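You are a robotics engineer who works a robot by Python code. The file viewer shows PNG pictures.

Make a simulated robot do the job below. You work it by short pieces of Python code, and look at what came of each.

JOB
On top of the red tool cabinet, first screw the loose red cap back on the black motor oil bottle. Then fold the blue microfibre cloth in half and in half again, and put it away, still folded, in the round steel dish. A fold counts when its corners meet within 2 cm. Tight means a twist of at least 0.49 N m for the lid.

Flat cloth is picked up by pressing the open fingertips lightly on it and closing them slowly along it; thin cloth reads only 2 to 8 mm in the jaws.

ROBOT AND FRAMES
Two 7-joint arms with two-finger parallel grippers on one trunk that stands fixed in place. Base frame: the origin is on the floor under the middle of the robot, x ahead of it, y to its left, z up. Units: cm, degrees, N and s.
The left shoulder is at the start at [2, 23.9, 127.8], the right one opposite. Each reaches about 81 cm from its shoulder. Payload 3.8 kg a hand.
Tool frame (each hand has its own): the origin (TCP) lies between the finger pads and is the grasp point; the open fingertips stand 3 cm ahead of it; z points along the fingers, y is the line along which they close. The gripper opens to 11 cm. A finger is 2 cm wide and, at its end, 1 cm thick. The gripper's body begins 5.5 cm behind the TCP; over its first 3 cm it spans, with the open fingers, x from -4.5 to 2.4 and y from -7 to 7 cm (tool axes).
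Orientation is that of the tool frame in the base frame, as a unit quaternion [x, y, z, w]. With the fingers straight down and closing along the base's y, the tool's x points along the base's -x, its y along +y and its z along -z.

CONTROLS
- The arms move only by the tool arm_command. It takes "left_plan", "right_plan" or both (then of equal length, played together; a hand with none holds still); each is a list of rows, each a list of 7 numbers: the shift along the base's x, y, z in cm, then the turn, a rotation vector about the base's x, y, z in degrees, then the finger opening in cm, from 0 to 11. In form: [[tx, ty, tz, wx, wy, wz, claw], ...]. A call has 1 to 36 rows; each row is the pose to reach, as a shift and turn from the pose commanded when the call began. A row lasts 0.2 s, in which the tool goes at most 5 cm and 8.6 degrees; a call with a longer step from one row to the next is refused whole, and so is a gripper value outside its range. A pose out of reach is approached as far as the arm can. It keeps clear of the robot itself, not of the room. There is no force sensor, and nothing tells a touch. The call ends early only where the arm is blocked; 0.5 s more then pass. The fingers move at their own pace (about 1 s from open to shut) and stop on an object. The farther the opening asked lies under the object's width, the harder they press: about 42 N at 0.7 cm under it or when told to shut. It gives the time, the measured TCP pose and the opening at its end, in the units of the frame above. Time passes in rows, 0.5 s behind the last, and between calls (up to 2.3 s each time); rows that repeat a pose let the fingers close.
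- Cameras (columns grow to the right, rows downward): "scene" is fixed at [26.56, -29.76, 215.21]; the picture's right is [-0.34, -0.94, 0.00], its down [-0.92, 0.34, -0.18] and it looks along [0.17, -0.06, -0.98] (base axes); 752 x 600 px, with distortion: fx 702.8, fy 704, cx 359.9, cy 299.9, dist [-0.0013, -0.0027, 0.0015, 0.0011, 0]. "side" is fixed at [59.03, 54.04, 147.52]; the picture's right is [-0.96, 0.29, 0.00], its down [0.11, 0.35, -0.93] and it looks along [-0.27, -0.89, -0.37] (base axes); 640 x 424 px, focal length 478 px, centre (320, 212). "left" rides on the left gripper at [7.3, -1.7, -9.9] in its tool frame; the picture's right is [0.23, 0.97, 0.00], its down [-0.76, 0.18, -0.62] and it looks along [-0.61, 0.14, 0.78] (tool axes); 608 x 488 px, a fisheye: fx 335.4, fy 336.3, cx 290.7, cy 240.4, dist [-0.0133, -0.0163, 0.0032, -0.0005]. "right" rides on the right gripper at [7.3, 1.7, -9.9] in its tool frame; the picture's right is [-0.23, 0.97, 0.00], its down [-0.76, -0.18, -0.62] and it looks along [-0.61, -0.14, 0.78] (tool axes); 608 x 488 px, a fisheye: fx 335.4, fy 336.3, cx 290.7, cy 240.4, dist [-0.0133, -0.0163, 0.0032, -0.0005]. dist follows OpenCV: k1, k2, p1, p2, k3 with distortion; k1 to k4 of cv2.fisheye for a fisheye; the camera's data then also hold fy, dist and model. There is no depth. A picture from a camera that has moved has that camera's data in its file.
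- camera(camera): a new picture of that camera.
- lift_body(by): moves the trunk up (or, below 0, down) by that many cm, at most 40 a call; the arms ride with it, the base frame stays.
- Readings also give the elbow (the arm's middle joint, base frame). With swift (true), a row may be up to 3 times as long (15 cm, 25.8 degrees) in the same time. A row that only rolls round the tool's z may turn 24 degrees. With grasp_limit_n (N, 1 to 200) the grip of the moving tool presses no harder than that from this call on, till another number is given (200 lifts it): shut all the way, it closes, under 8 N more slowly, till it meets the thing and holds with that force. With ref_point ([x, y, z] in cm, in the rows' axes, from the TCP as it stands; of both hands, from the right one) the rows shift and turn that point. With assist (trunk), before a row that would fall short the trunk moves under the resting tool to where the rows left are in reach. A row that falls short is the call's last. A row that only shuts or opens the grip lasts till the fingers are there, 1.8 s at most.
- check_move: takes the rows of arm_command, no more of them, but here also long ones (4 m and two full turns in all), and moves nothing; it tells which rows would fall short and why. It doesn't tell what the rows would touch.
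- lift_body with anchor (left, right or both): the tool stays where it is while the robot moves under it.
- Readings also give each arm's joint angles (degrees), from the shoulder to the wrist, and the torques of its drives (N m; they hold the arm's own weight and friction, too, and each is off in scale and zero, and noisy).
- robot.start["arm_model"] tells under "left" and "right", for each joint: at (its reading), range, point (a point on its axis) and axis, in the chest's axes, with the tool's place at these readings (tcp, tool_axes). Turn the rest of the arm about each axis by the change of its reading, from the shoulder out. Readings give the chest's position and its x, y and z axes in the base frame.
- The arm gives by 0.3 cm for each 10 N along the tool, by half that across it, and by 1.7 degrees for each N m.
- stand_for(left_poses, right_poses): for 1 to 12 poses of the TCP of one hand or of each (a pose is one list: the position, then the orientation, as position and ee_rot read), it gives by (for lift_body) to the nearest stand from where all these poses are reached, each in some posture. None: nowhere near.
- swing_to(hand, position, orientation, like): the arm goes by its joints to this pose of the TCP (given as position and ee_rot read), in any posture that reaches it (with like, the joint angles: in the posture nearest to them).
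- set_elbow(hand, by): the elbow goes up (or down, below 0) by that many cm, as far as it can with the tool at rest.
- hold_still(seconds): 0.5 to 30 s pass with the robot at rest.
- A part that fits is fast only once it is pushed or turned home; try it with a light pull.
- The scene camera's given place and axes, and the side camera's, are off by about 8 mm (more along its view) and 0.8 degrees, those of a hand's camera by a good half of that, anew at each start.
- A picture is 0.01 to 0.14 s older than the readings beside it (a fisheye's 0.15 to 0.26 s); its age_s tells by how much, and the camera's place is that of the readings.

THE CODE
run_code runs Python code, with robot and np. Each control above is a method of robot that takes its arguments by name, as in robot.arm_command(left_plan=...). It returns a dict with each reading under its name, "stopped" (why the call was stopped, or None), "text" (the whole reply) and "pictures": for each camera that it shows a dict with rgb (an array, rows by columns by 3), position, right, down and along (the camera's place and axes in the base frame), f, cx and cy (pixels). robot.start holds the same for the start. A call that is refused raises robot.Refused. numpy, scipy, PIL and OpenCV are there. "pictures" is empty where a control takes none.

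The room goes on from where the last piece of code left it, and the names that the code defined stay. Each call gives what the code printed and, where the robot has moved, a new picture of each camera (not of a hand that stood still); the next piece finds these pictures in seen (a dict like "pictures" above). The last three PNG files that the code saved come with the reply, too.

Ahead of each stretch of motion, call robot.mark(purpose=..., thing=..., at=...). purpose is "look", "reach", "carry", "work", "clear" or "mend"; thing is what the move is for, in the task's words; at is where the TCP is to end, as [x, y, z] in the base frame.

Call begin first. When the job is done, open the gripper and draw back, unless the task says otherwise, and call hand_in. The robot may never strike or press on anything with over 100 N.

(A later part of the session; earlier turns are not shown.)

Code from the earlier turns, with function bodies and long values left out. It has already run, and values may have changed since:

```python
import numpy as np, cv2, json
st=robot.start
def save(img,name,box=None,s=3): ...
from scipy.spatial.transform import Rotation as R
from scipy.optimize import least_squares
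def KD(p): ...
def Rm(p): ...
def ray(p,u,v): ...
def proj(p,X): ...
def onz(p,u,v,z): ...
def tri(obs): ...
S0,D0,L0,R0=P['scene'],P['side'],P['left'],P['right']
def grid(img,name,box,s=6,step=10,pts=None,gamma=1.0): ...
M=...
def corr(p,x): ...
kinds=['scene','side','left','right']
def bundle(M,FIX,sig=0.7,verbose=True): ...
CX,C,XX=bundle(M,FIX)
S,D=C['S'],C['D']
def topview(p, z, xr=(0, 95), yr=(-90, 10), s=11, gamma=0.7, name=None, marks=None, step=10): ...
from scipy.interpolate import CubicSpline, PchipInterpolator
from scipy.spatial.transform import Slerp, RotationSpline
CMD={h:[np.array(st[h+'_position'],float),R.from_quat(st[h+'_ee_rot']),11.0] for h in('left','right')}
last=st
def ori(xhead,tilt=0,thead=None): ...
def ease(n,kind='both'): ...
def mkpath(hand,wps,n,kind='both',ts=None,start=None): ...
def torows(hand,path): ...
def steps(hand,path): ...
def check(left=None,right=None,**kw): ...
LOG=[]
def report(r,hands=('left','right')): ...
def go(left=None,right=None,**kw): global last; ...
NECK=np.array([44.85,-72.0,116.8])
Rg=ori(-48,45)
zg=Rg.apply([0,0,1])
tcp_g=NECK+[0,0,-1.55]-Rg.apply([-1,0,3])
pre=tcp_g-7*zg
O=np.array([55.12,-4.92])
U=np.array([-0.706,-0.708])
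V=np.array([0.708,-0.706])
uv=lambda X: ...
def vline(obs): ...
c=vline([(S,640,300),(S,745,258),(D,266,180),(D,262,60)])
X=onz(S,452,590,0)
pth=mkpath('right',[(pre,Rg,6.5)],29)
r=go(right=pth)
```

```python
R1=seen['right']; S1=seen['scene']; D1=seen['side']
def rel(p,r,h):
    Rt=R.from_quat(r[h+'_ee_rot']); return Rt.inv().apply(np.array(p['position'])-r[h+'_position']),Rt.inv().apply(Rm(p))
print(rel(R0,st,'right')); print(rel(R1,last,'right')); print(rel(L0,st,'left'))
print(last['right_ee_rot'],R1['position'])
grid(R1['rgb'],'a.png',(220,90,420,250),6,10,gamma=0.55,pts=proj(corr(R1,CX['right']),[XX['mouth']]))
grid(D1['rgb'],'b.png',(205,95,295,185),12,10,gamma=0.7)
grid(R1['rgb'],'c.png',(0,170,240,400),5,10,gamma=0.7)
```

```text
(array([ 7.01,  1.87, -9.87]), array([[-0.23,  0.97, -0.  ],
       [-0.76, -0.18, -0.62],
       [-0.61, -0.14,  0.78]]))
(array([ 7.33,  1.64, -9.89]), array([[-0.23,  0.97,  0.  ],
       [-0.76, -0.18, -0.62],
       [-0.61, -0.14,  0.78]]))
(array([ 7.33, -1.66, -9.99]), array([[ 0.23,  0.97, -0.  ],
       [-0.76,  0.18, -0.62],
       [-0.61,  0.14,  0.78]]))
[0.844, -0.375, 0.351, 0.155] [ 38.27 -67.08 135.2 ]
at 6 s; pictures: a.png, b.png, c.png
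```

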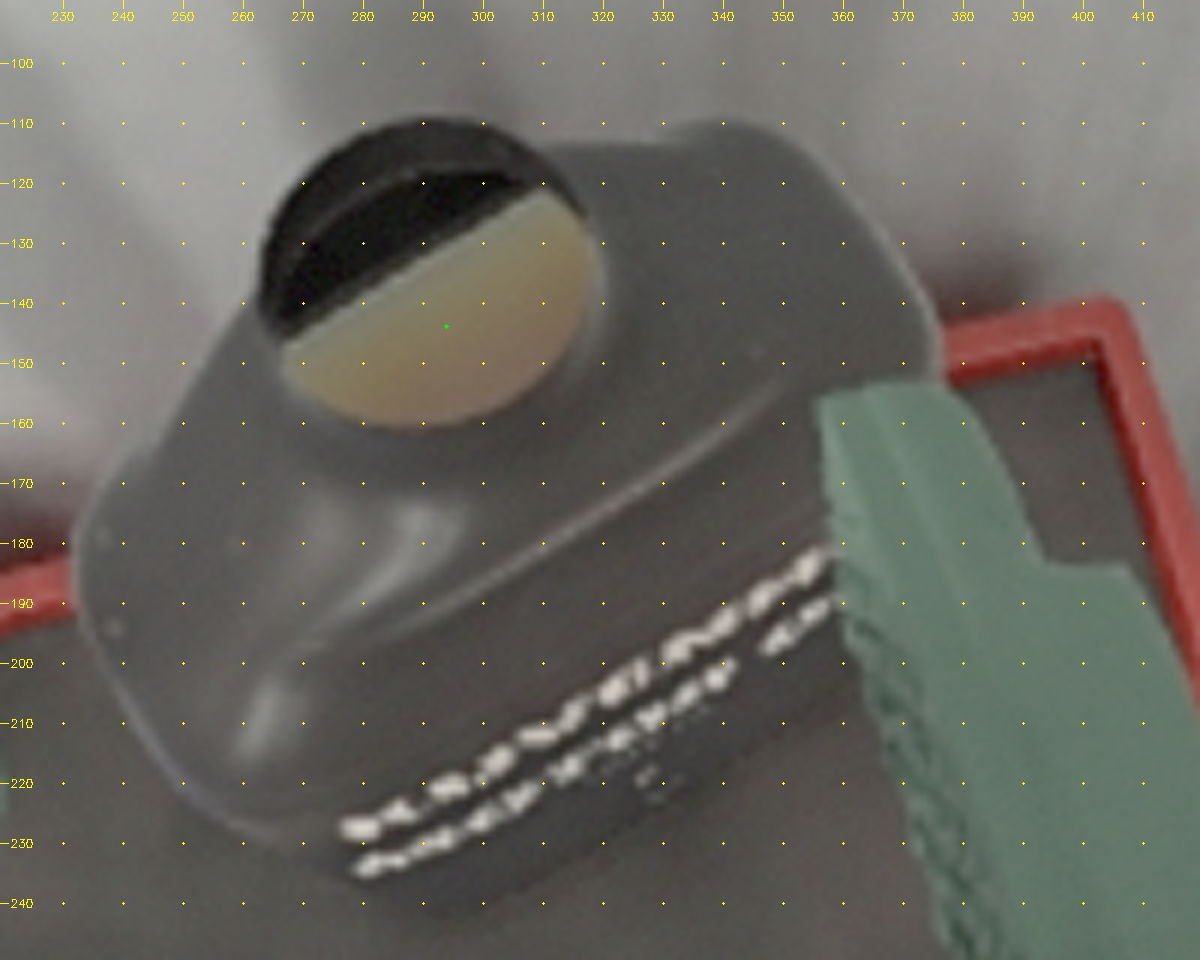

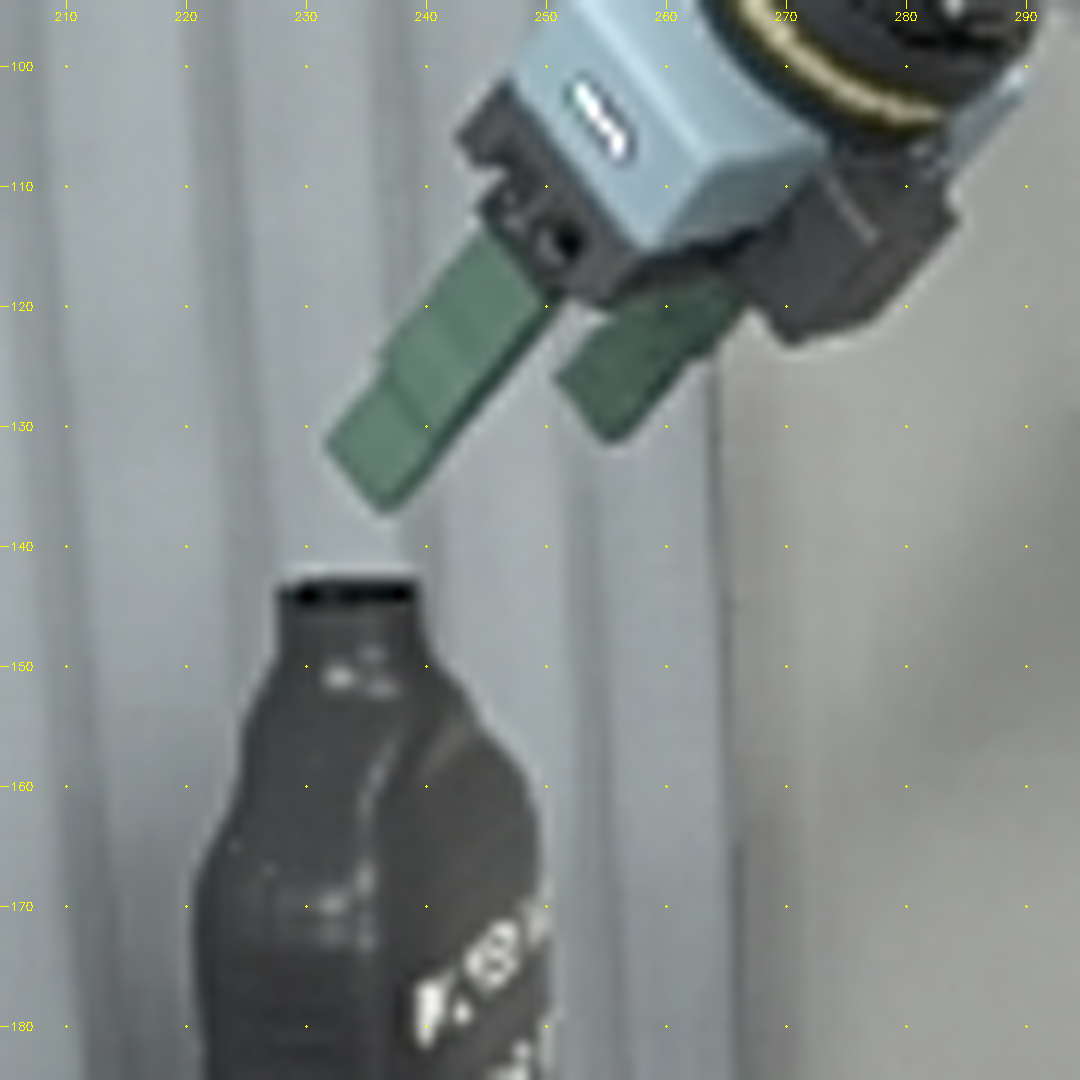

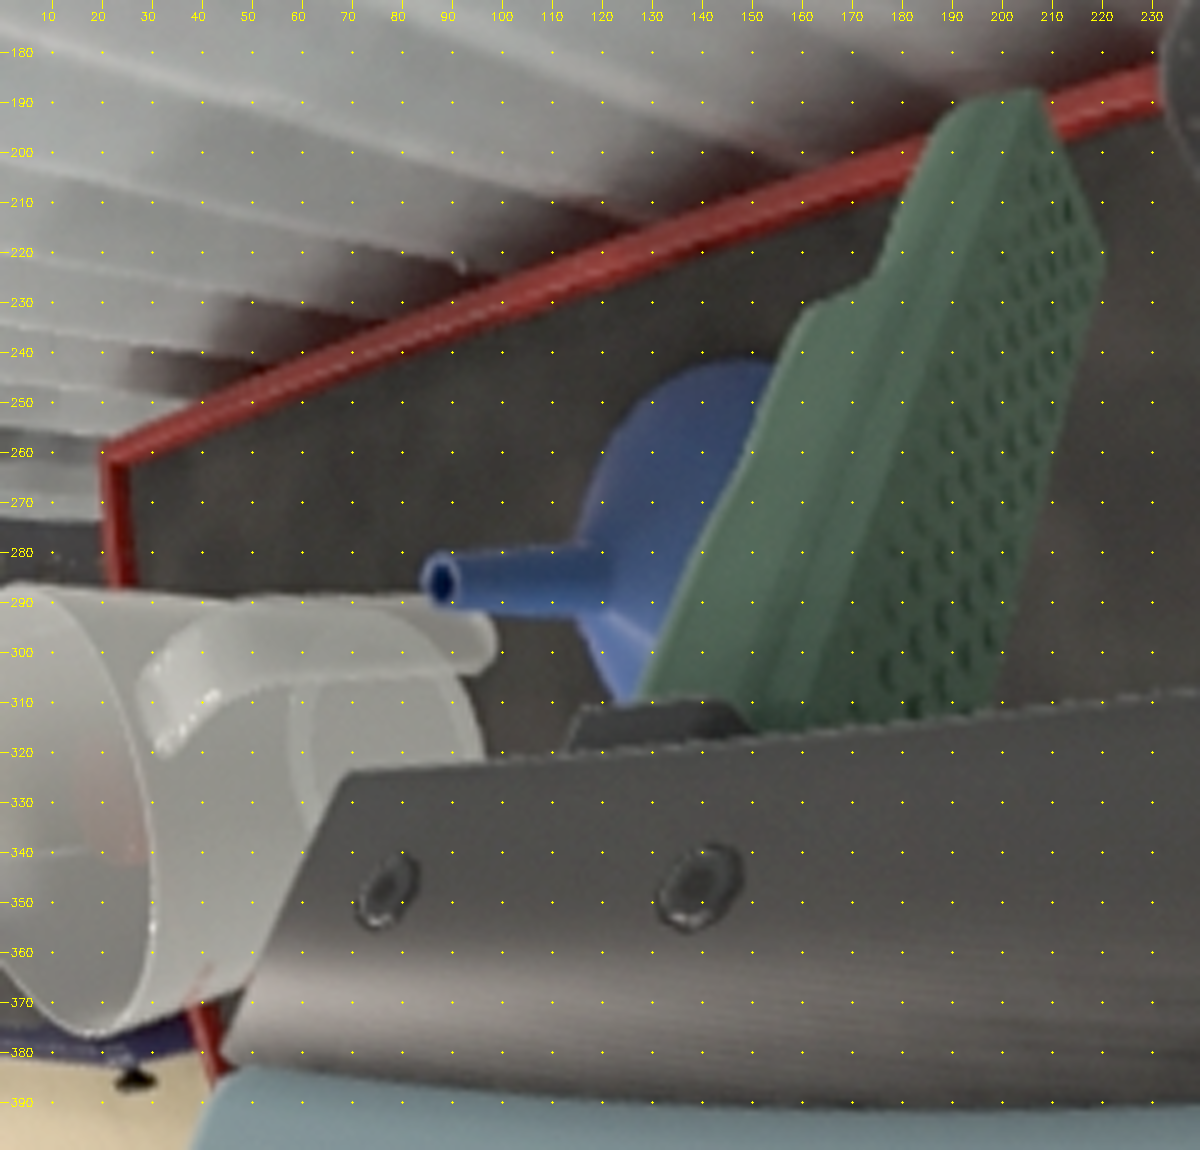

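```python
MOUNT={'right':(np.array([7.3,1.7,-9.9]),R.from_quat(st['right_ee_rot']).inv().apply(Rm(R0))),
       'left':(np.array([7.3,-1.7,-9.9]),R.from_quat(st['left_ee_rot']).inv().apply(Rm(L0)))}
def handpic(p,h,pos,rot):
    q=dict(p); q['position']=np.array(pos)+rot.apply(MOUNT[h][0]); q['right'],q['down'],q['along']=rot.apply(MOUNT[h][1]); return q
def toolpose(p,h,r,cmd=True):
    """mean of reading, picture and (in free air) command"""
    r1=R.from_quat(r[h+'_ee_rot']); r2=R.from_matrix(Rm(p).T@MOUNT[h][1])
    rot=R.concatenate([r1,r2]+([CMD[h][1]] if cmd else [])).mean()
    ps=[np.array(r[h+'_position']),np.array(p['position'])-rot.apply(MOUNT[h][0])]+([CMD[h][0]] if cmd else [])
    return np.mean(ps,0),rot
HP={'L':(L0,'left',*toolpose(L0,'left',st,False)),'R':(R0,'right',*toolpose(R0,'right',st,False)),'R1':(R1,'right',*toolpose(R1,'right',last))}
FP={'S':(S0,'scene'),'D':(D0,'side')}
# tool-frame points: (camera, hand picture giving the pose, point, uv)
TP=[('L','L',[1,-5.51,3],(178,141)),('L','L',[-1,-5.51,3],(175.2,181)),('L','L',[1,5.51,3],(426,194.7)),('L','L',[-1,5.51,3],(409.3,228)),
    ('R','R',[1,-5.5,3],(164.3,196.5)),('R','R',[-1,-5.5,3],(181.3,229.7)),('R','R',[1,5.5,3],(405,148.3)),('R','R',[-1,5.5,3],(407,186.5)),
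    ('D','L',[0,6.2,3],(333,177.5)),('D','L',[0,-5.7,3],(305.7,152.3)),
    ('R1','R1',[1,-3.27,3],(207,187.3)),('R1','R1',[-1,-3.27,3],(220.8,221)),('R1','R1',[1,3.27,3],(355.5,155.5)),
    ('D','R1',[1,-3.9,3],(231.3,131.6)),('D','R1',[-1,-3.7,3],(236.8,137.7)),('D','R1',[1,3.3,3],(250.6,126)),('D','R1',[-1,3.5,3],(255.5,131.8))]
M['mouth']['R1']=(290.7,135); M['funnel']['R1']=(88,286)
M['rim_fr']=dict(S=(619.3,254.3),R1=(404.5,141.5)); M['rim_fl']=dict(S=(275.5,106.5),R1=(21,259.5))
M['K']=dict(S=(538,245),D=(240.5,179),R=(233,289.5),R1=(279.5,227.3)); M['Mm']=dict(S=(530,249.5),D=(240.5,190.5),R=(237,277.5),R1=(281.5,233.5))
def bundle(verbose=True,sig=0.7):
    names=list(M); hn=list(HP); n0=24+6*len(hn)
    def build(x):
        CX={k:x[6*i:6*i+6] for i,k in enumerate(kinds)}
        cams={n:corr(p,CX[k]) for n,(p,k) in FP.items()}; poses={}
        for i,n in enumerate(hn):
            p,h,pos,rot=HP[n]; d=x[24+6*i:30+6*i]
            poses[n]=(pos+d[:3],R.from_rotvec(d[3:],degrees=True)*rot); cams[n]=corr(handpic(p,h,*poses[n]),CX[h])
        return CX,cams,poses
    c0=build(np.zeros(n0))[1]
    x0=np.concatenate([np.zeros(n0)]+[tri([(c0[c],*uv_) for c,uv_ in M[k].items()])[0] for k in names])
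    pri=np.array([.45,.45,.7,.5,.5,.5]*2+[.3,.3,.4,.35,.35,.35]*2+[.08,.08,.08,.15,.15,.15]*len(hn))
    def res(x):
        CX,cams,poses=build(x); r=[x[:n0]/pri]
        for i,k in enumerate(names):
            for c,uv_ in M[k].items(): r.append((proj(cams[c],x[n0+3*i:n0+3+3*i])[0]-uv_)/sig)
        for c,n,X,uv_ in TP: r.append((proj(cams[c],poses[n][0]+poses[n][1].apply(X))[0]-uv_)/0.9)
        return np.concatenate(r)
    s=least_squares(res,x0,loss='soft_l1',f_scale=2); x=s.x; sd=np.sqrt(np.diag(np.linalg.inv(s.jac.T@s.jac)))
    CX,cams,poses=build(x); XX={k:x[n0+3*i:n0+3+3*i] for i,k in enumerate(names)}
    if verbose:
        for k in kinds: print(k,CX[k])
        for i,n in enumerate(hn): print(n,x[24+6*i:30+6*i])
        for i,k in enumerate(names): print(k,XX[k],'sd',sd[n0+3*i:n0+3+3*i],{c:round(float(np.linalg.norm(proj(cams[c],XX[k])[0]-uv_)),1) for c,uv_ in M[k].items()})
        print([tuple(np.round(proj(cams[c],poses[n][0]+poses[n][1].apply(X))[0]-uv_,1).tolist()) for c,n,X,uv_ in TP])
    return CX,cams,XX
CX,C,XX=bundle(); S,D=C['S'],C['D']
def circ(c,r,n=36): 
    a=np.linspace(0,2*np.pi,n,endpoint=False); return np.array(c)+r*np.stack([np.cos(a),np.sin(a),0*a],1)
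m=XX['mouth']
grid(R1['rgb'],'a.png',(240,95,350,185),10,10,gamma=0.55,pts=proj(C['R1'],np.vstack([circ(m,1.55),circ(m-[0,0,1.5],1.55)])))
```

```text
scene [ 0.12 -0.26 -0.4  -0.3  -0.49 -0.23]
side [ 0.14 -0.2   0.01  0.37  0.13 -0.17]
left [-0.31  0.22  0.66 -0.28  0.83  0.39]
right [ 0.3  -0.05  0.13  0.36 -0.    0.16]
L [ 0.01 -0.03 -0.01 -0.15  0.05  0.04]
R [-0.02 -0.    0.   -0.04  0.02  0.1 ]
R1 [ 0.01  0.04 -0.01  0.11 -0.04 -0.15]
cl_nl [55.51 -8.38 96.33] sd [0.18 0.15 0.23] {'S': 0.3, 'D': 0.1, 'L': 0.2}
cl_nr [ 42.1  -21.15  96.37] sd [0.15 0.15 0.23] {'S': 0.3, 'D': 0.3, 'L': 0.2}
cl_fr [ 54.61 -34.43  96.65] sd [0.15 0.14 0.21] {'S': 0.3, 'D': 0.2, 'L': 0.0, 'R': 0.5}
cap [ 54.41 -23.35  98.05] sd [0.16 0.15 0.22] {'S': 0.2, 'D': 0.2, 'L': 0.2}
rim_nl [55.08 -5.14 96.89] sd [0.18 0.16 0.23] {'S': 0.1, 'D': 0.4, 'L': 0.4}
rim_nr [  8.09 -52.36  97.1 ] sd [0.15 0.16 0.31] {'D': 0.2, 'R': 0.1}
T [ 16.57 -55.03  98.11] sd [0.12 0.14 0.28] {'S': 0.3, 'D': 0.0, 'R': 0.3}
d1 [ 23.44 -49.74  97.96] sd [0.13 0.14 0.26] {'S': 0.6, 'D': 0.4, 'R': 0.6}
d2 [ 19.13 -54.13  97.94] sd [0.13 0.14 0.27] {'S': 0.3, 'D': 0.2, 'R': 0.3}
d3 [ 17.32 -52.48  97.99] sd [0.12 0.14 0.27] {'S': 0.1, 'D': 0.1, 'R': 0.1}
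d4 [ 21.67 -48.11  97.85] sd [0.13 0.13 0.25] {'S': 0.3, 'D': 0.7, 'R': 0.4}
logo [ 32.84 -63.52  97.87] sd [0.14 0.15 0.26] {'S': 0.5, 'D': 0.4, 'R': 0.3}
funnel [ 58.87 -51.55 108.31] sd [0.14 0.12 0.18] {'S': 0.5, 'D': 0.9, 'R1': 0.6}
mouth [ 44.76 -72.26 116.99] sd [0.12 0.11 0.23] {'S': 0.5, 'D': 0.5, 'R1': 0.2}
ftab [ 54.08 -56.24  96.27] sd [0.17 0.16 0.24] {'S': 0.9, 'D': 0.7, 'R': 0.1, 'L': 0.4}
rim_fr [ 40.03 -85.57  93.97] sd [0.3  1.59 3.47] {'S': 0.4, 'R1': 0.3}
rim_fl [ 86.9  -36.93  96.49] sd [0.33 0.19 0.41] {'S': 0.5, 'R1': 0.5}
K [ 44.32 -67.41 108.65] sd [0.1  0.1  0.19] {'S': 0.4, 'D': 0.4, 'R': 0.4, 'R1': 0.4}
Mm [ 44.6  -67.05 105.47] sd [0.11 0.11 0.21] {'S': 0.6, 'D': 0.6, 'R': 0.9, 'R1': 0.6}
[(0.2, -0.8), (0.5, 0.6), (-0.1, -0.4), (-0.6, 0.9), (0.3, 0.5), (-0.2, 0.5), (-0.1, -1.1), (0.1, 0.6), (0.2, -0.1), (0.4, -0.3), (0.3, -1.2), (1.2, 0.6), (-1.2, -0.1), (1.0, -0.5), (0.8, -0.5), (-0.2, 0.1), (-0.1, 0.1)]
at 6 s; pictures: a.png
```

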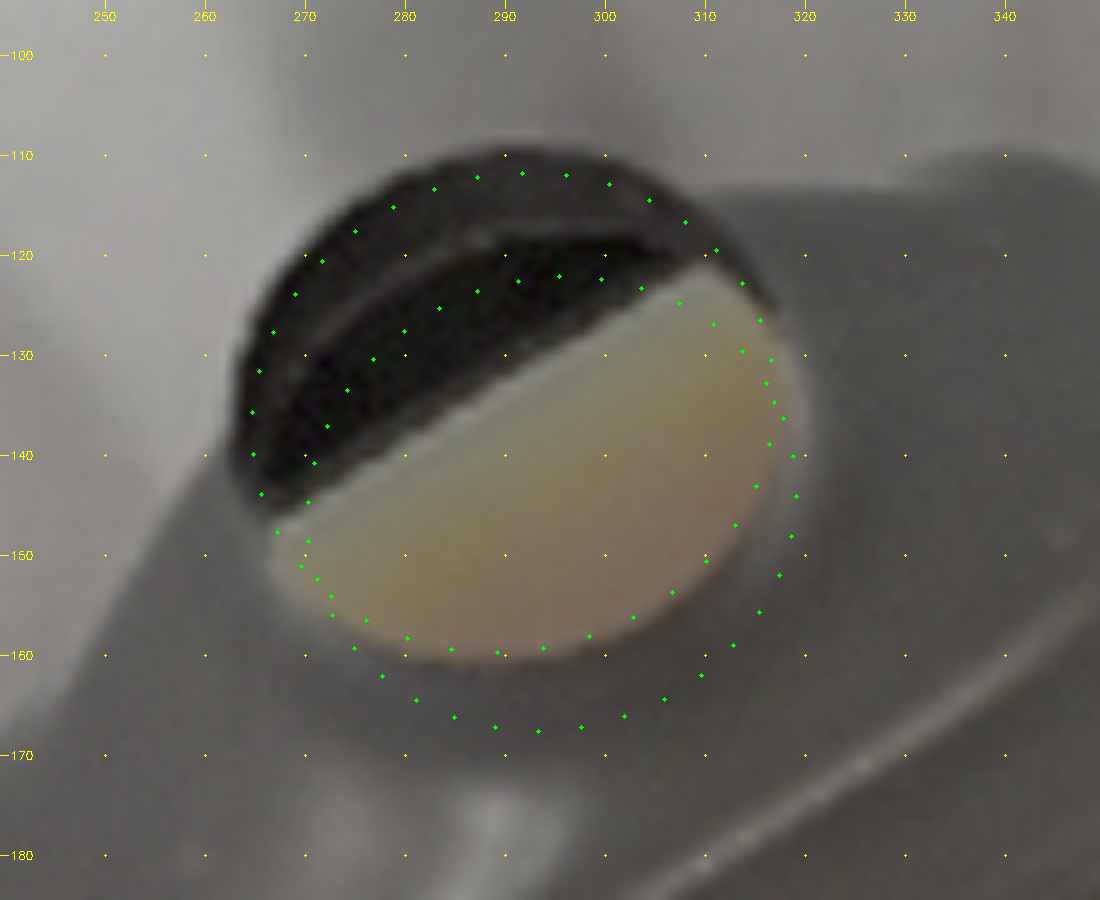

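```python
ZT=96.0
NECK=np.array([44.76,-72.27,117.0])
tcp_g=NECK+[0,0,-1.45]-Rg.apply([-1,0,3]); print(tcp_g)
robot.mark(purpose='reach',thing='black motor oil bottle',at=[round(float(x),1) for x in tcp_g])
pth=mkpath('right',[(tcp_g,Rg,5.5)],6)
pth+= [(tcp_g,Rg,5.5),(tcp_g,Rg,0.0)]
r=go(right=pth,grasp_limit_n=45)
```

```text
[ 43.81 -71.22 118.38]
right pos [43.8, -71.1, 118.2] err [-0.01  0.12 -0.18] roterr [-0.07 -0.13  0.22] gap 3.73 
   q [127.5, 16.9, 121.6, 84.4, 91.7, 27.0, -67.3] tq [12.18, -7.3, -5.29, -4.82, 0.24, -0.41, -0.11] elbow [26.75, -35.54, 144.87]
t 8.6 chest [-0.08, -0.02, 127.69] stopped None
at 9 s; pictures: scene, right, side
```

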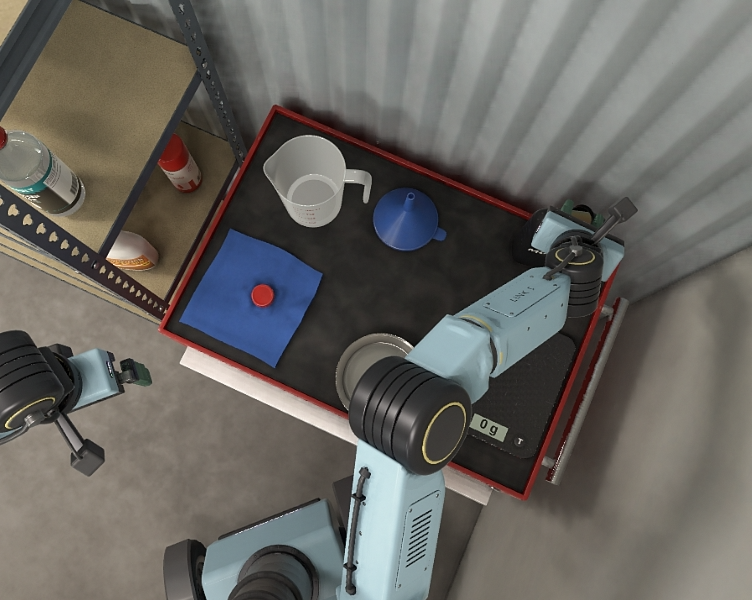

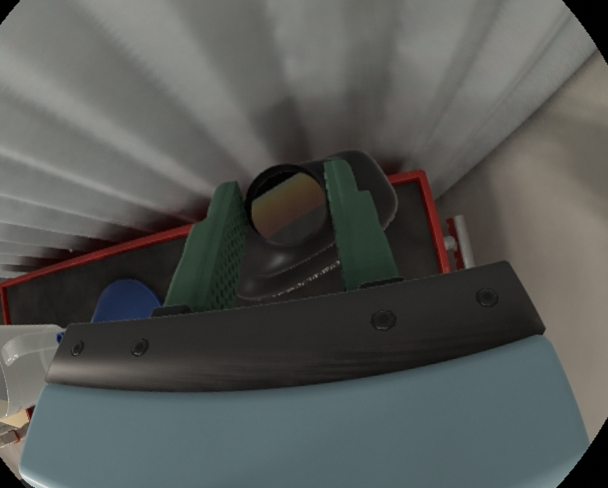

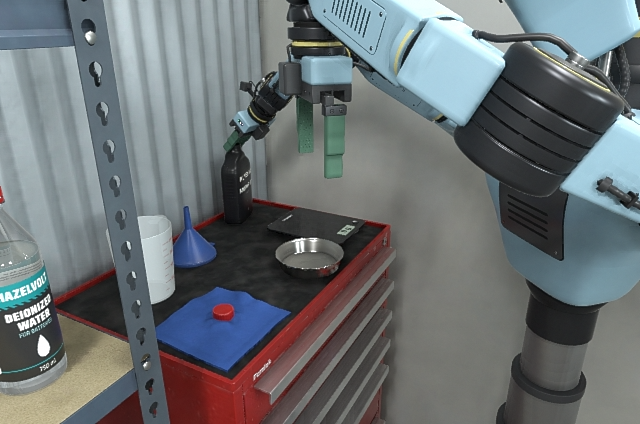

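```python
R2=seen['right']; D2=seen['side']
c2=corr(handpic(R2,'right',*toolpose(R2,'right',last)),CX['right'])
tp=toolpose(R2,'right',last); print(tp[0])
pads=[tp[0]+tp[1].apply([x,y,z]) for y in(-1.86,1.86) for x,z in((1,3),(-1,3),(-1,2),(1,2),(-1,1),(1,1))]
grid(R2['rgb'],'a.png',(190,140,410,320),5,10,gamma=0.55,pts=proj(c2,np.vstack([circ(NECK,1.67),pads])))
grid(D2['rgb'],'b.png',(205,105,285,185),13,10,gamma=0.7)
print(last['text'])
```

```text
[ 43.91 -71.16 118.27]
time: 8.6
left_position: [42.12, -2.49, 133.65]
left_ee_rot: [0.0, 1.0, 0.0, 0.0]
left_finger_gap: 11.02
left_joint angles: [111.3, 2.8, -73.3, 70.4, -74.5, 113.0, -106.1]
left_joint torques: [14.79, 1.73, 6.02, -1.0, -0.02, 0.01, 0.01]
left_elbow: [31.71, 22.67, 140.41]
right_position: [43.8, -71.1, 118.2]
right_ee_rot: [0.844, -0.374, 0.351, 0.155]
right_finger_gap: 3.73
right_joint angles: [127.5, 16.9, 121.6, 84.4, 91.7, 27.0, -67.3]
right_joint torques: [12.18, -7.3, -5.29, -4.82, 0.24, -0.41, -0.11]
right_elbow: [26.75, -35.54, 144.87]
right joints allow a turn about the tool's z of: [240.0, -150.0]
trunk travel left (down, up): [-37.5, 19.5]
chest position: [-0.08, -0.02, 127.69]
chest axes: [[1.0, 0.0, 0.0], [0.0, 1.0, 0.0], [0.0, 0.0, 1.0]]
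at 9 s; pictures: a.png, b.png
```

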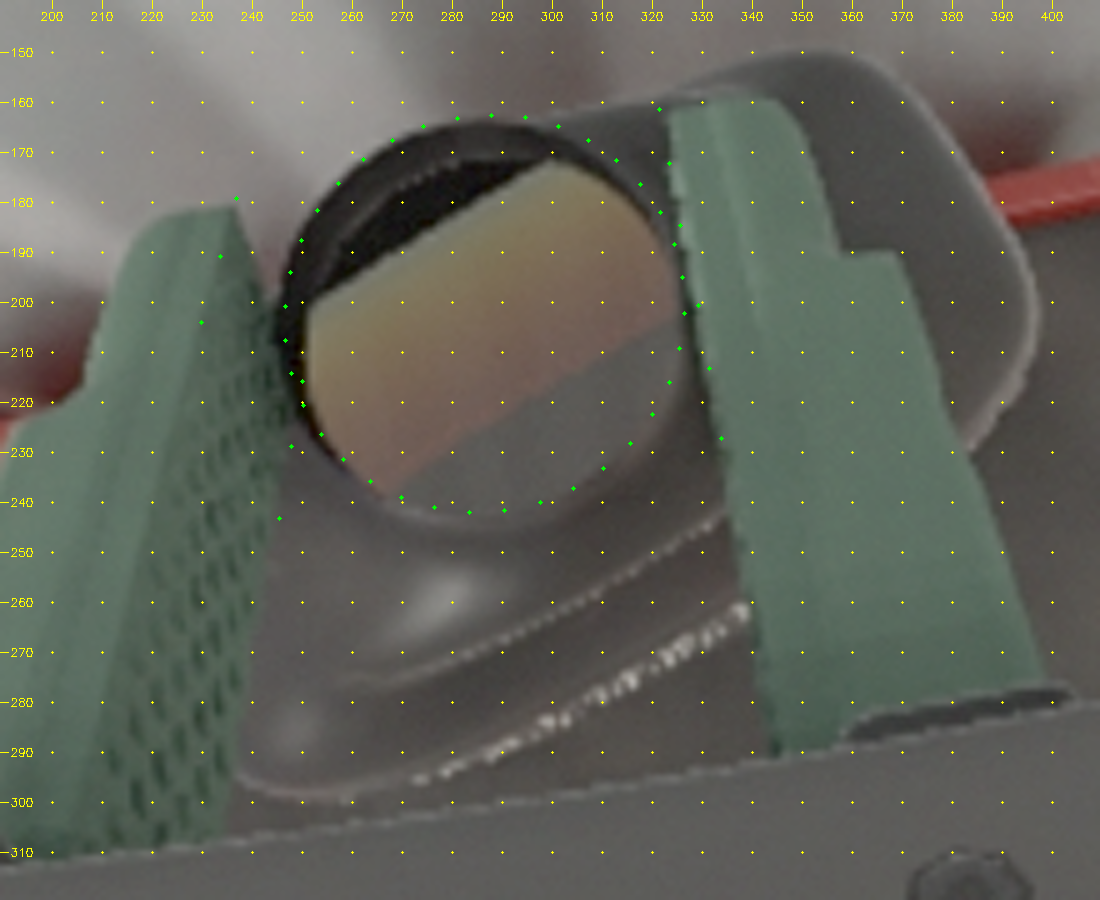

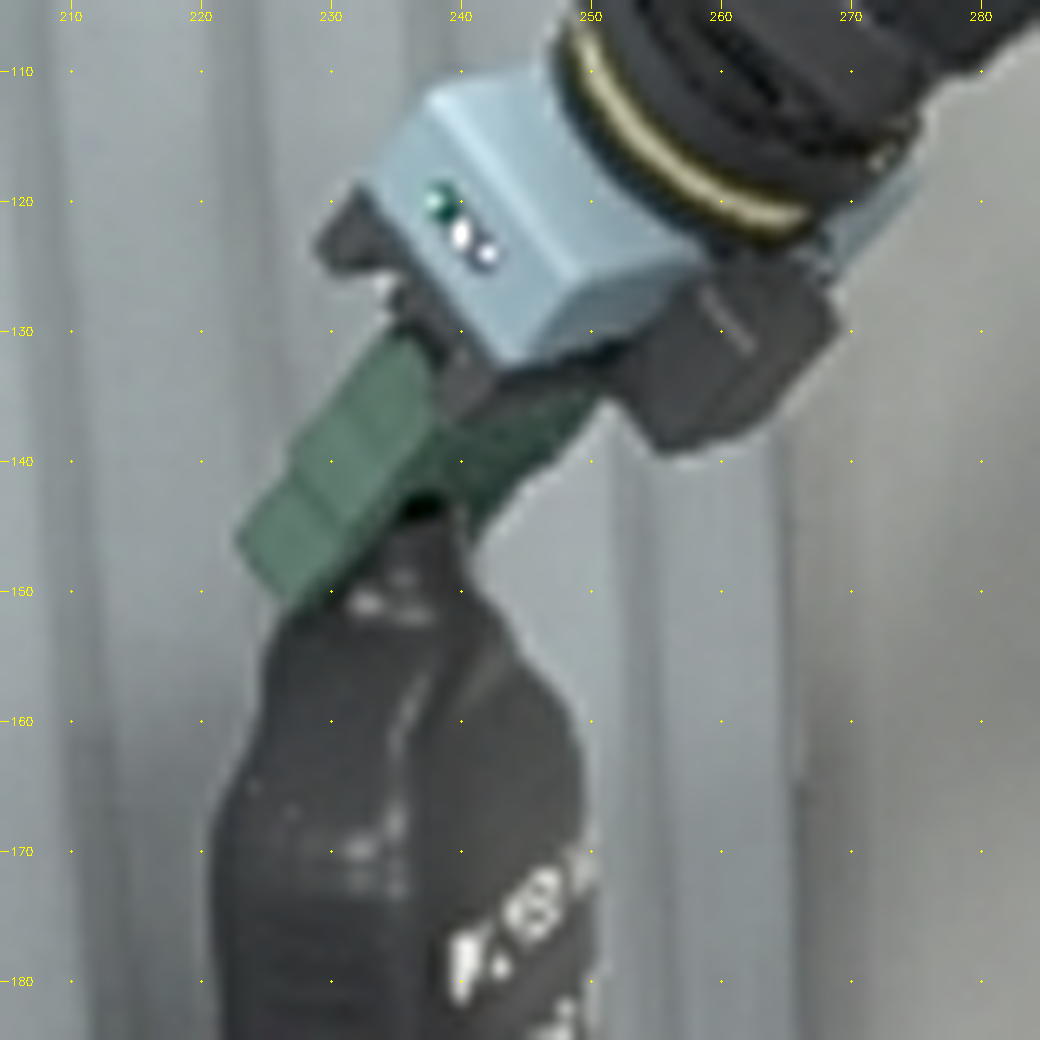

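```python
B1=np.array([48.5,-39.7,117.0]); YAW=60
Rg1=R.from_euler('z',YAW,degrees=True)*Rg
tcp_1=B1+R.from_euler('z',YAW,degrees=True).apply(tcp_g-NECK)
robot.mark(purpose='carry',thing='black motor oil bottle',at=[round(float(x),1) for x in tcp_1])
pth=mkpath('right',[(tcp_g+[0,0,1.5],Rg,0)],6)
r=go(right=pth)
R3=robot.camera(camera='right')['pictures']['right']; D3=robot.camera(camera='side')['pictures']['side']
grid(R3['rgb'],'a.png',(190,140,410,320),5,10,gamma=0.55)
grid(D3['rgb'],'b.png',(195,115,285,235),9,10,gamma=0.7)
```

```text
right pos [43.95, -71.2, 119.95] err [0.14 0.02 0.07] roterr [ 0.03 -0.18  0.26] gap 3.35 
   q [128.3, 15.7, 119.7, 84.2, 88.9, 28.7, -63.9] tq [11.76, -6.62, -5.35, -4.69, 0.17, -0.34, -0.05] elbow [26.84, -35.19, 145.34]
t 10.3 chest [-0.07, -0.05, 127.69] stopped None
at 11 s; pictures: scene, right, side, a.png, b.png
```

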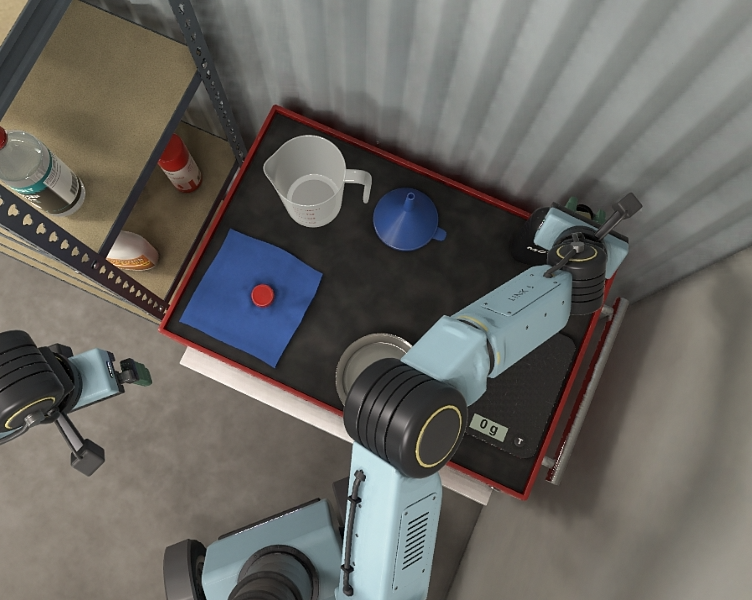

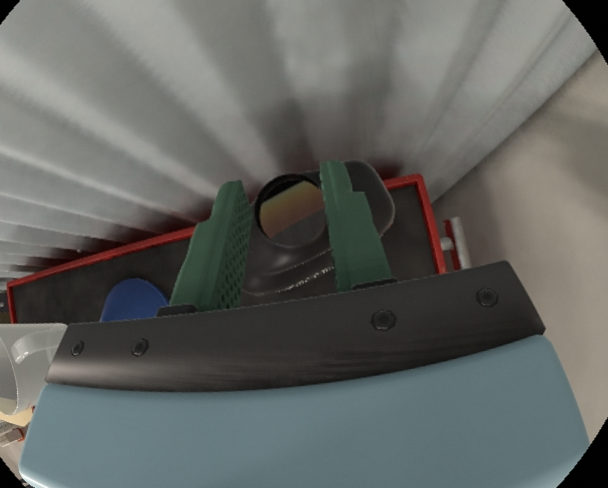

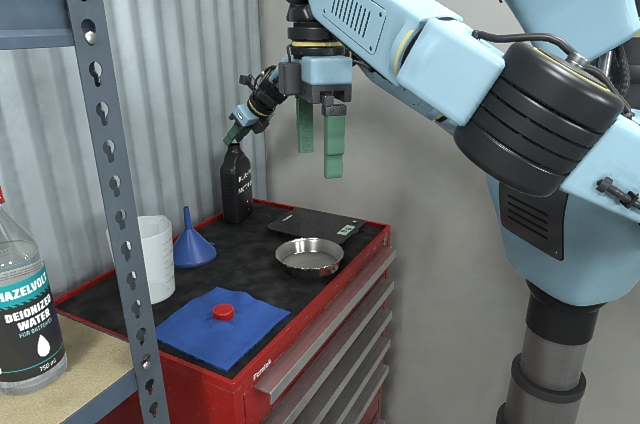

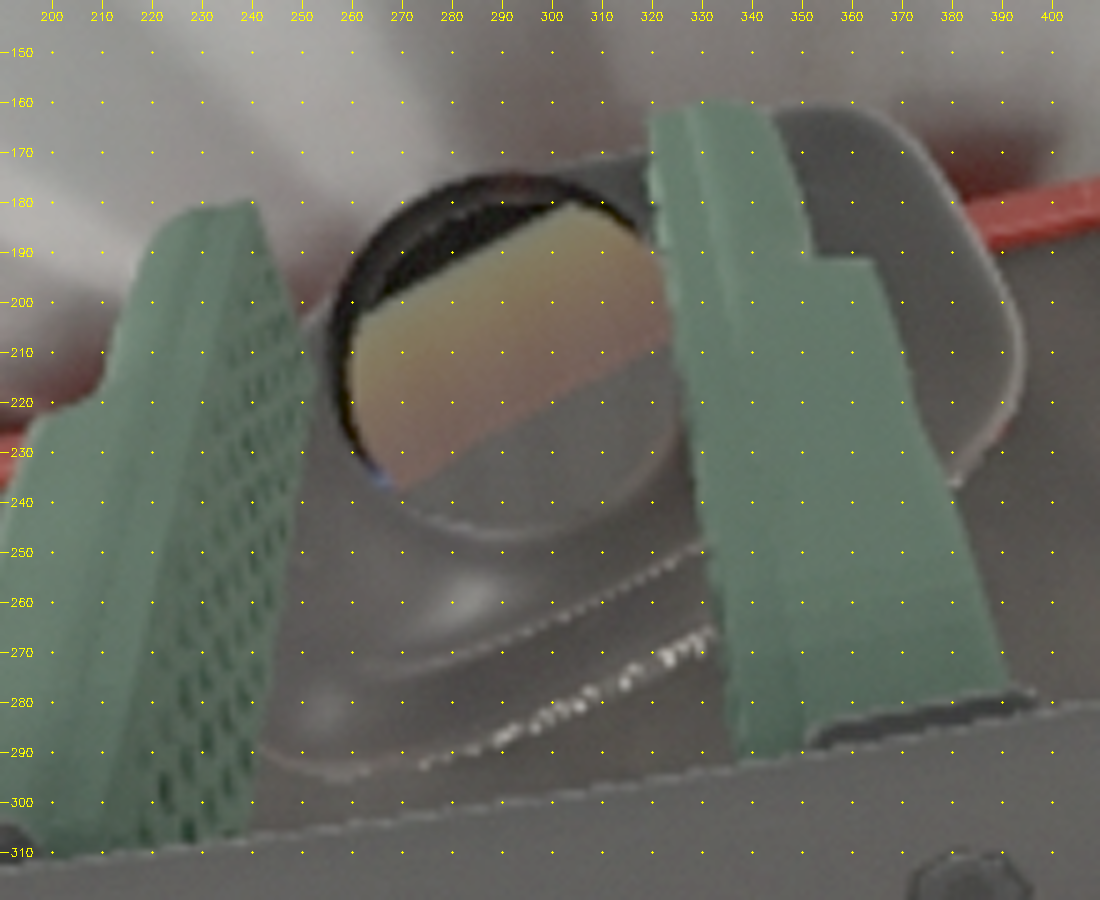

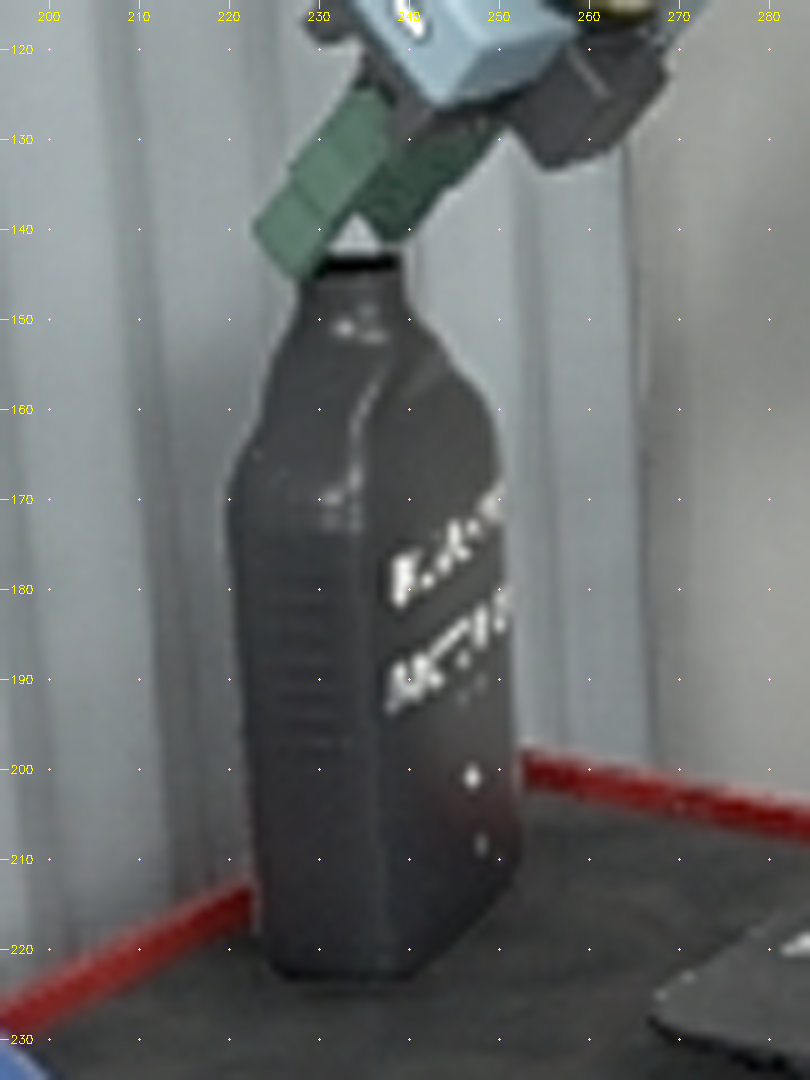

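```python
rr=robot.camera(camera='right'); print(rr['text'])
R3=rr['pictures']['right']
tp=toolpose(R3,'right',last); print(tp[0])
c3=corr(handpic(R3,'right',*tp),CX['right'])
def fitcirc(cam,uvs,z):
    Pz=np.array([onz(cam,u,v,z) for u,v in uvs])[:,:2]
    A=np.c_[2*Pz,np.ones(len(Pz))]; s=np.linalg.lstsq(A,(Pz**2).sum(1),rcond=None)[0]
    c=s[:2]; r=np.sqrt(s[2]+c@c); return c,r,np.linalg.norm(Pz-c,axis=1)-r
print(fitcirc(c3,[(256,210),(262,189),(275,178),(292,174),(310,179),(289,246),(275,242),(261,231),(312,240)],117.0))
print(fitcirc(c2,[(245.5,205),(251,182),(266,168),(286,163.5),(305,168),(285,244),(268,240),(252,227),(312,234)],117.0))
# neck profile from the start side picture
g=D0['rgb'].astype(float).mean(2)
for v in range(141,160):
    row=g[v,218:250]; bg=np.linspace(row[:2].mean(),row[-2:].mean(),len(row)); fg=row.min() if v<146 else np.sort(row)[2]
    a=np.clip((bg-row)/(bg-60),0,1); print(v,round(a.sum(),1),'px',round(a.sum()*127.6/478,2),'cm', 'z',round(float(np.interp(v,[proj(D,NECK)[0,1],proj(D,NECK-[0,0,5])[0,1]],[117,112])),2))
```

```text
taken
[ 43.93 -71.19 119.9 ]
(array([ 44.8 , -72.25]), np.float64(1.6834857914988315), array([-0.03,  0.03,  0.02, -0.01, -0.02, -0.01, -0.03,  0.02,  0.03]))
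(array([ 44.77, -72.21]), np.float64(1.6970938985053299), array([-0.02,  0.04,  0.03, -0.02, -0.03,  0.01, -0.02, -0.01,  0.03]))
141 3.5 px 0.93 cm z 117.0
142 3.0 px 0.79 cm z 117.0
143 13.7 px 3.67 cm z 117.0
144 15.0 px 4.01 cm z 116.97
145 15.0 px 3.99 cm z 116.69
146 15.0 px 3.99 cm z 116.42
147 14.9 px 3.97 cm z 116.14
148 15.0 px 4.02 cm z 115.87
149 14.4 px 3.85 cm z 115.59
150 15.5 px 4.14 cm z 115.32
151 14.2 px 3.79 cm z 115.04
152 16.1 px 4.3 cm z 114.76
153 19.0 px 5.08 cm z 114.49
154 19.7 px 5.25 cm z 114.21
155 20.3 px 5.43 cm z 113.94
156 21.4 px 5.72 cm z 113.66
157 22.1 px 5.91 cm z 113.39
158 22.8 px 6.09 cm z 113.11
159 22.9 px 6.11 cm z 112.83
at 11 s; pictures: none, as the robot has not moved
```

```python
NECK=np.array([44.78,-72.25,117.0])
tcp_g=NECK+[0,0,-1.02]-Rg.apply([-1,0,3])+0.05*Rg.apply([0,1,0]); print(tcp_g)
robot.mark(purpose='mend',thing='black motor oil bottle',at=[round(float(x),1) for x in tcp_g])
p0=CMD['right'][0]
pth=[(p0,Rg,4.8)]+mkpath('right',[(tcp_g,Rg,4.8)],3,start=(p0,Rg,4.8))+[(tcp_g,Rg,4.8),(tcp_g,Rg,0.0)]
r=go(right=pth)
```

```text
[ 43.8  -71.23 118.81]
right pos [43.91, -71.13, 118.77] err [ 0.11  0.1  -0.04] roterr [ 0.07 -0.19  0.17] gap 3.35 
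   q [127.8, 16.4, 120.9, 84.5, 91.1, 27.7, -66.3] tq [12.64, -7.07, -5.31, -4.35, 0.31, -0.45, -0.15] elbow [26.9, -35.45, 145.59]
t 12.7 chest [-0.08, -0.01, 127.69] stopped None
at 13 s; pictures: scene, right, side
```

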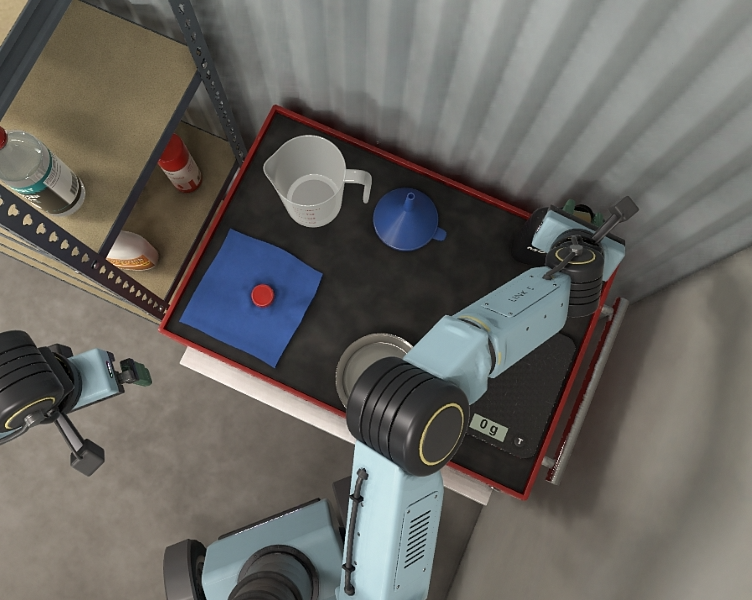

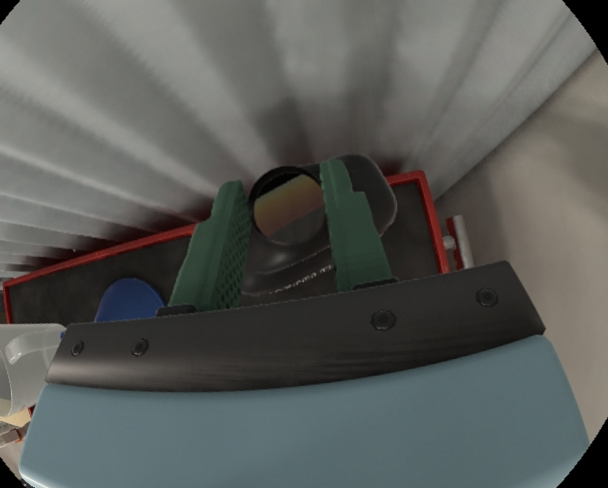

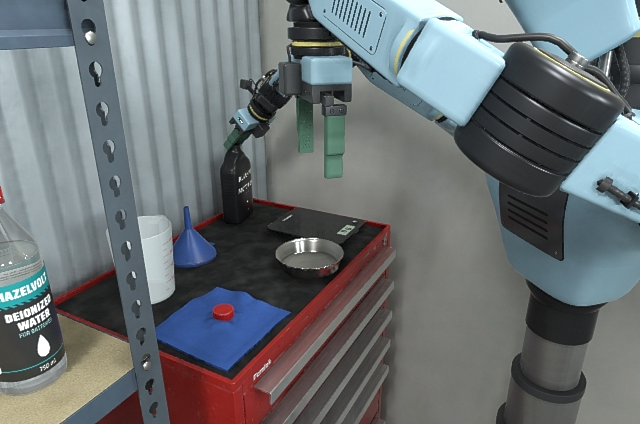

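```python
tcp_1=B1+R.from_euler('z',YAW,degrees=True).apply(tcp_g-NECK)
robot.mark(purpose='carry',thing='black motor oil bottle',at=[round(float(x),1) for x in tcp_1])
pth=mkpath('right',[(tcp_g+[0,0,1.0],Rg,0)],5)
r=go(right=pth)
R3=robot.camera(camera='right')['pictures']['right']; D3=robot.camera(camera='side')['pictures']['side']
grid(R3['rgb'],'a.png',(190,140,410,320),5,10,gamma=0.55)
grid(D3['rgb'],'b.png',(195,115,285,235),9,10,gamma=0.7)
```

```text
right pos [43.87, -71.21, 119.37] err [ 0.07  0.02 -0.44] roterr [ 0.27 -0.    0.21] gap 3.27 
   q [128.0, 15.9, 119.9, 84.2, 89.3, 28.8, -64.2] tq [16.04, -9.31, -7.63, -7.32, 0.88, -1.05, -0.15] elbow [26.67, -35.29, 145.27]
t 13.9 chest [0.15, -0.02, 127.69] stopped None
at 14 s; pictures: scene, right, side, a.png, b.png
```

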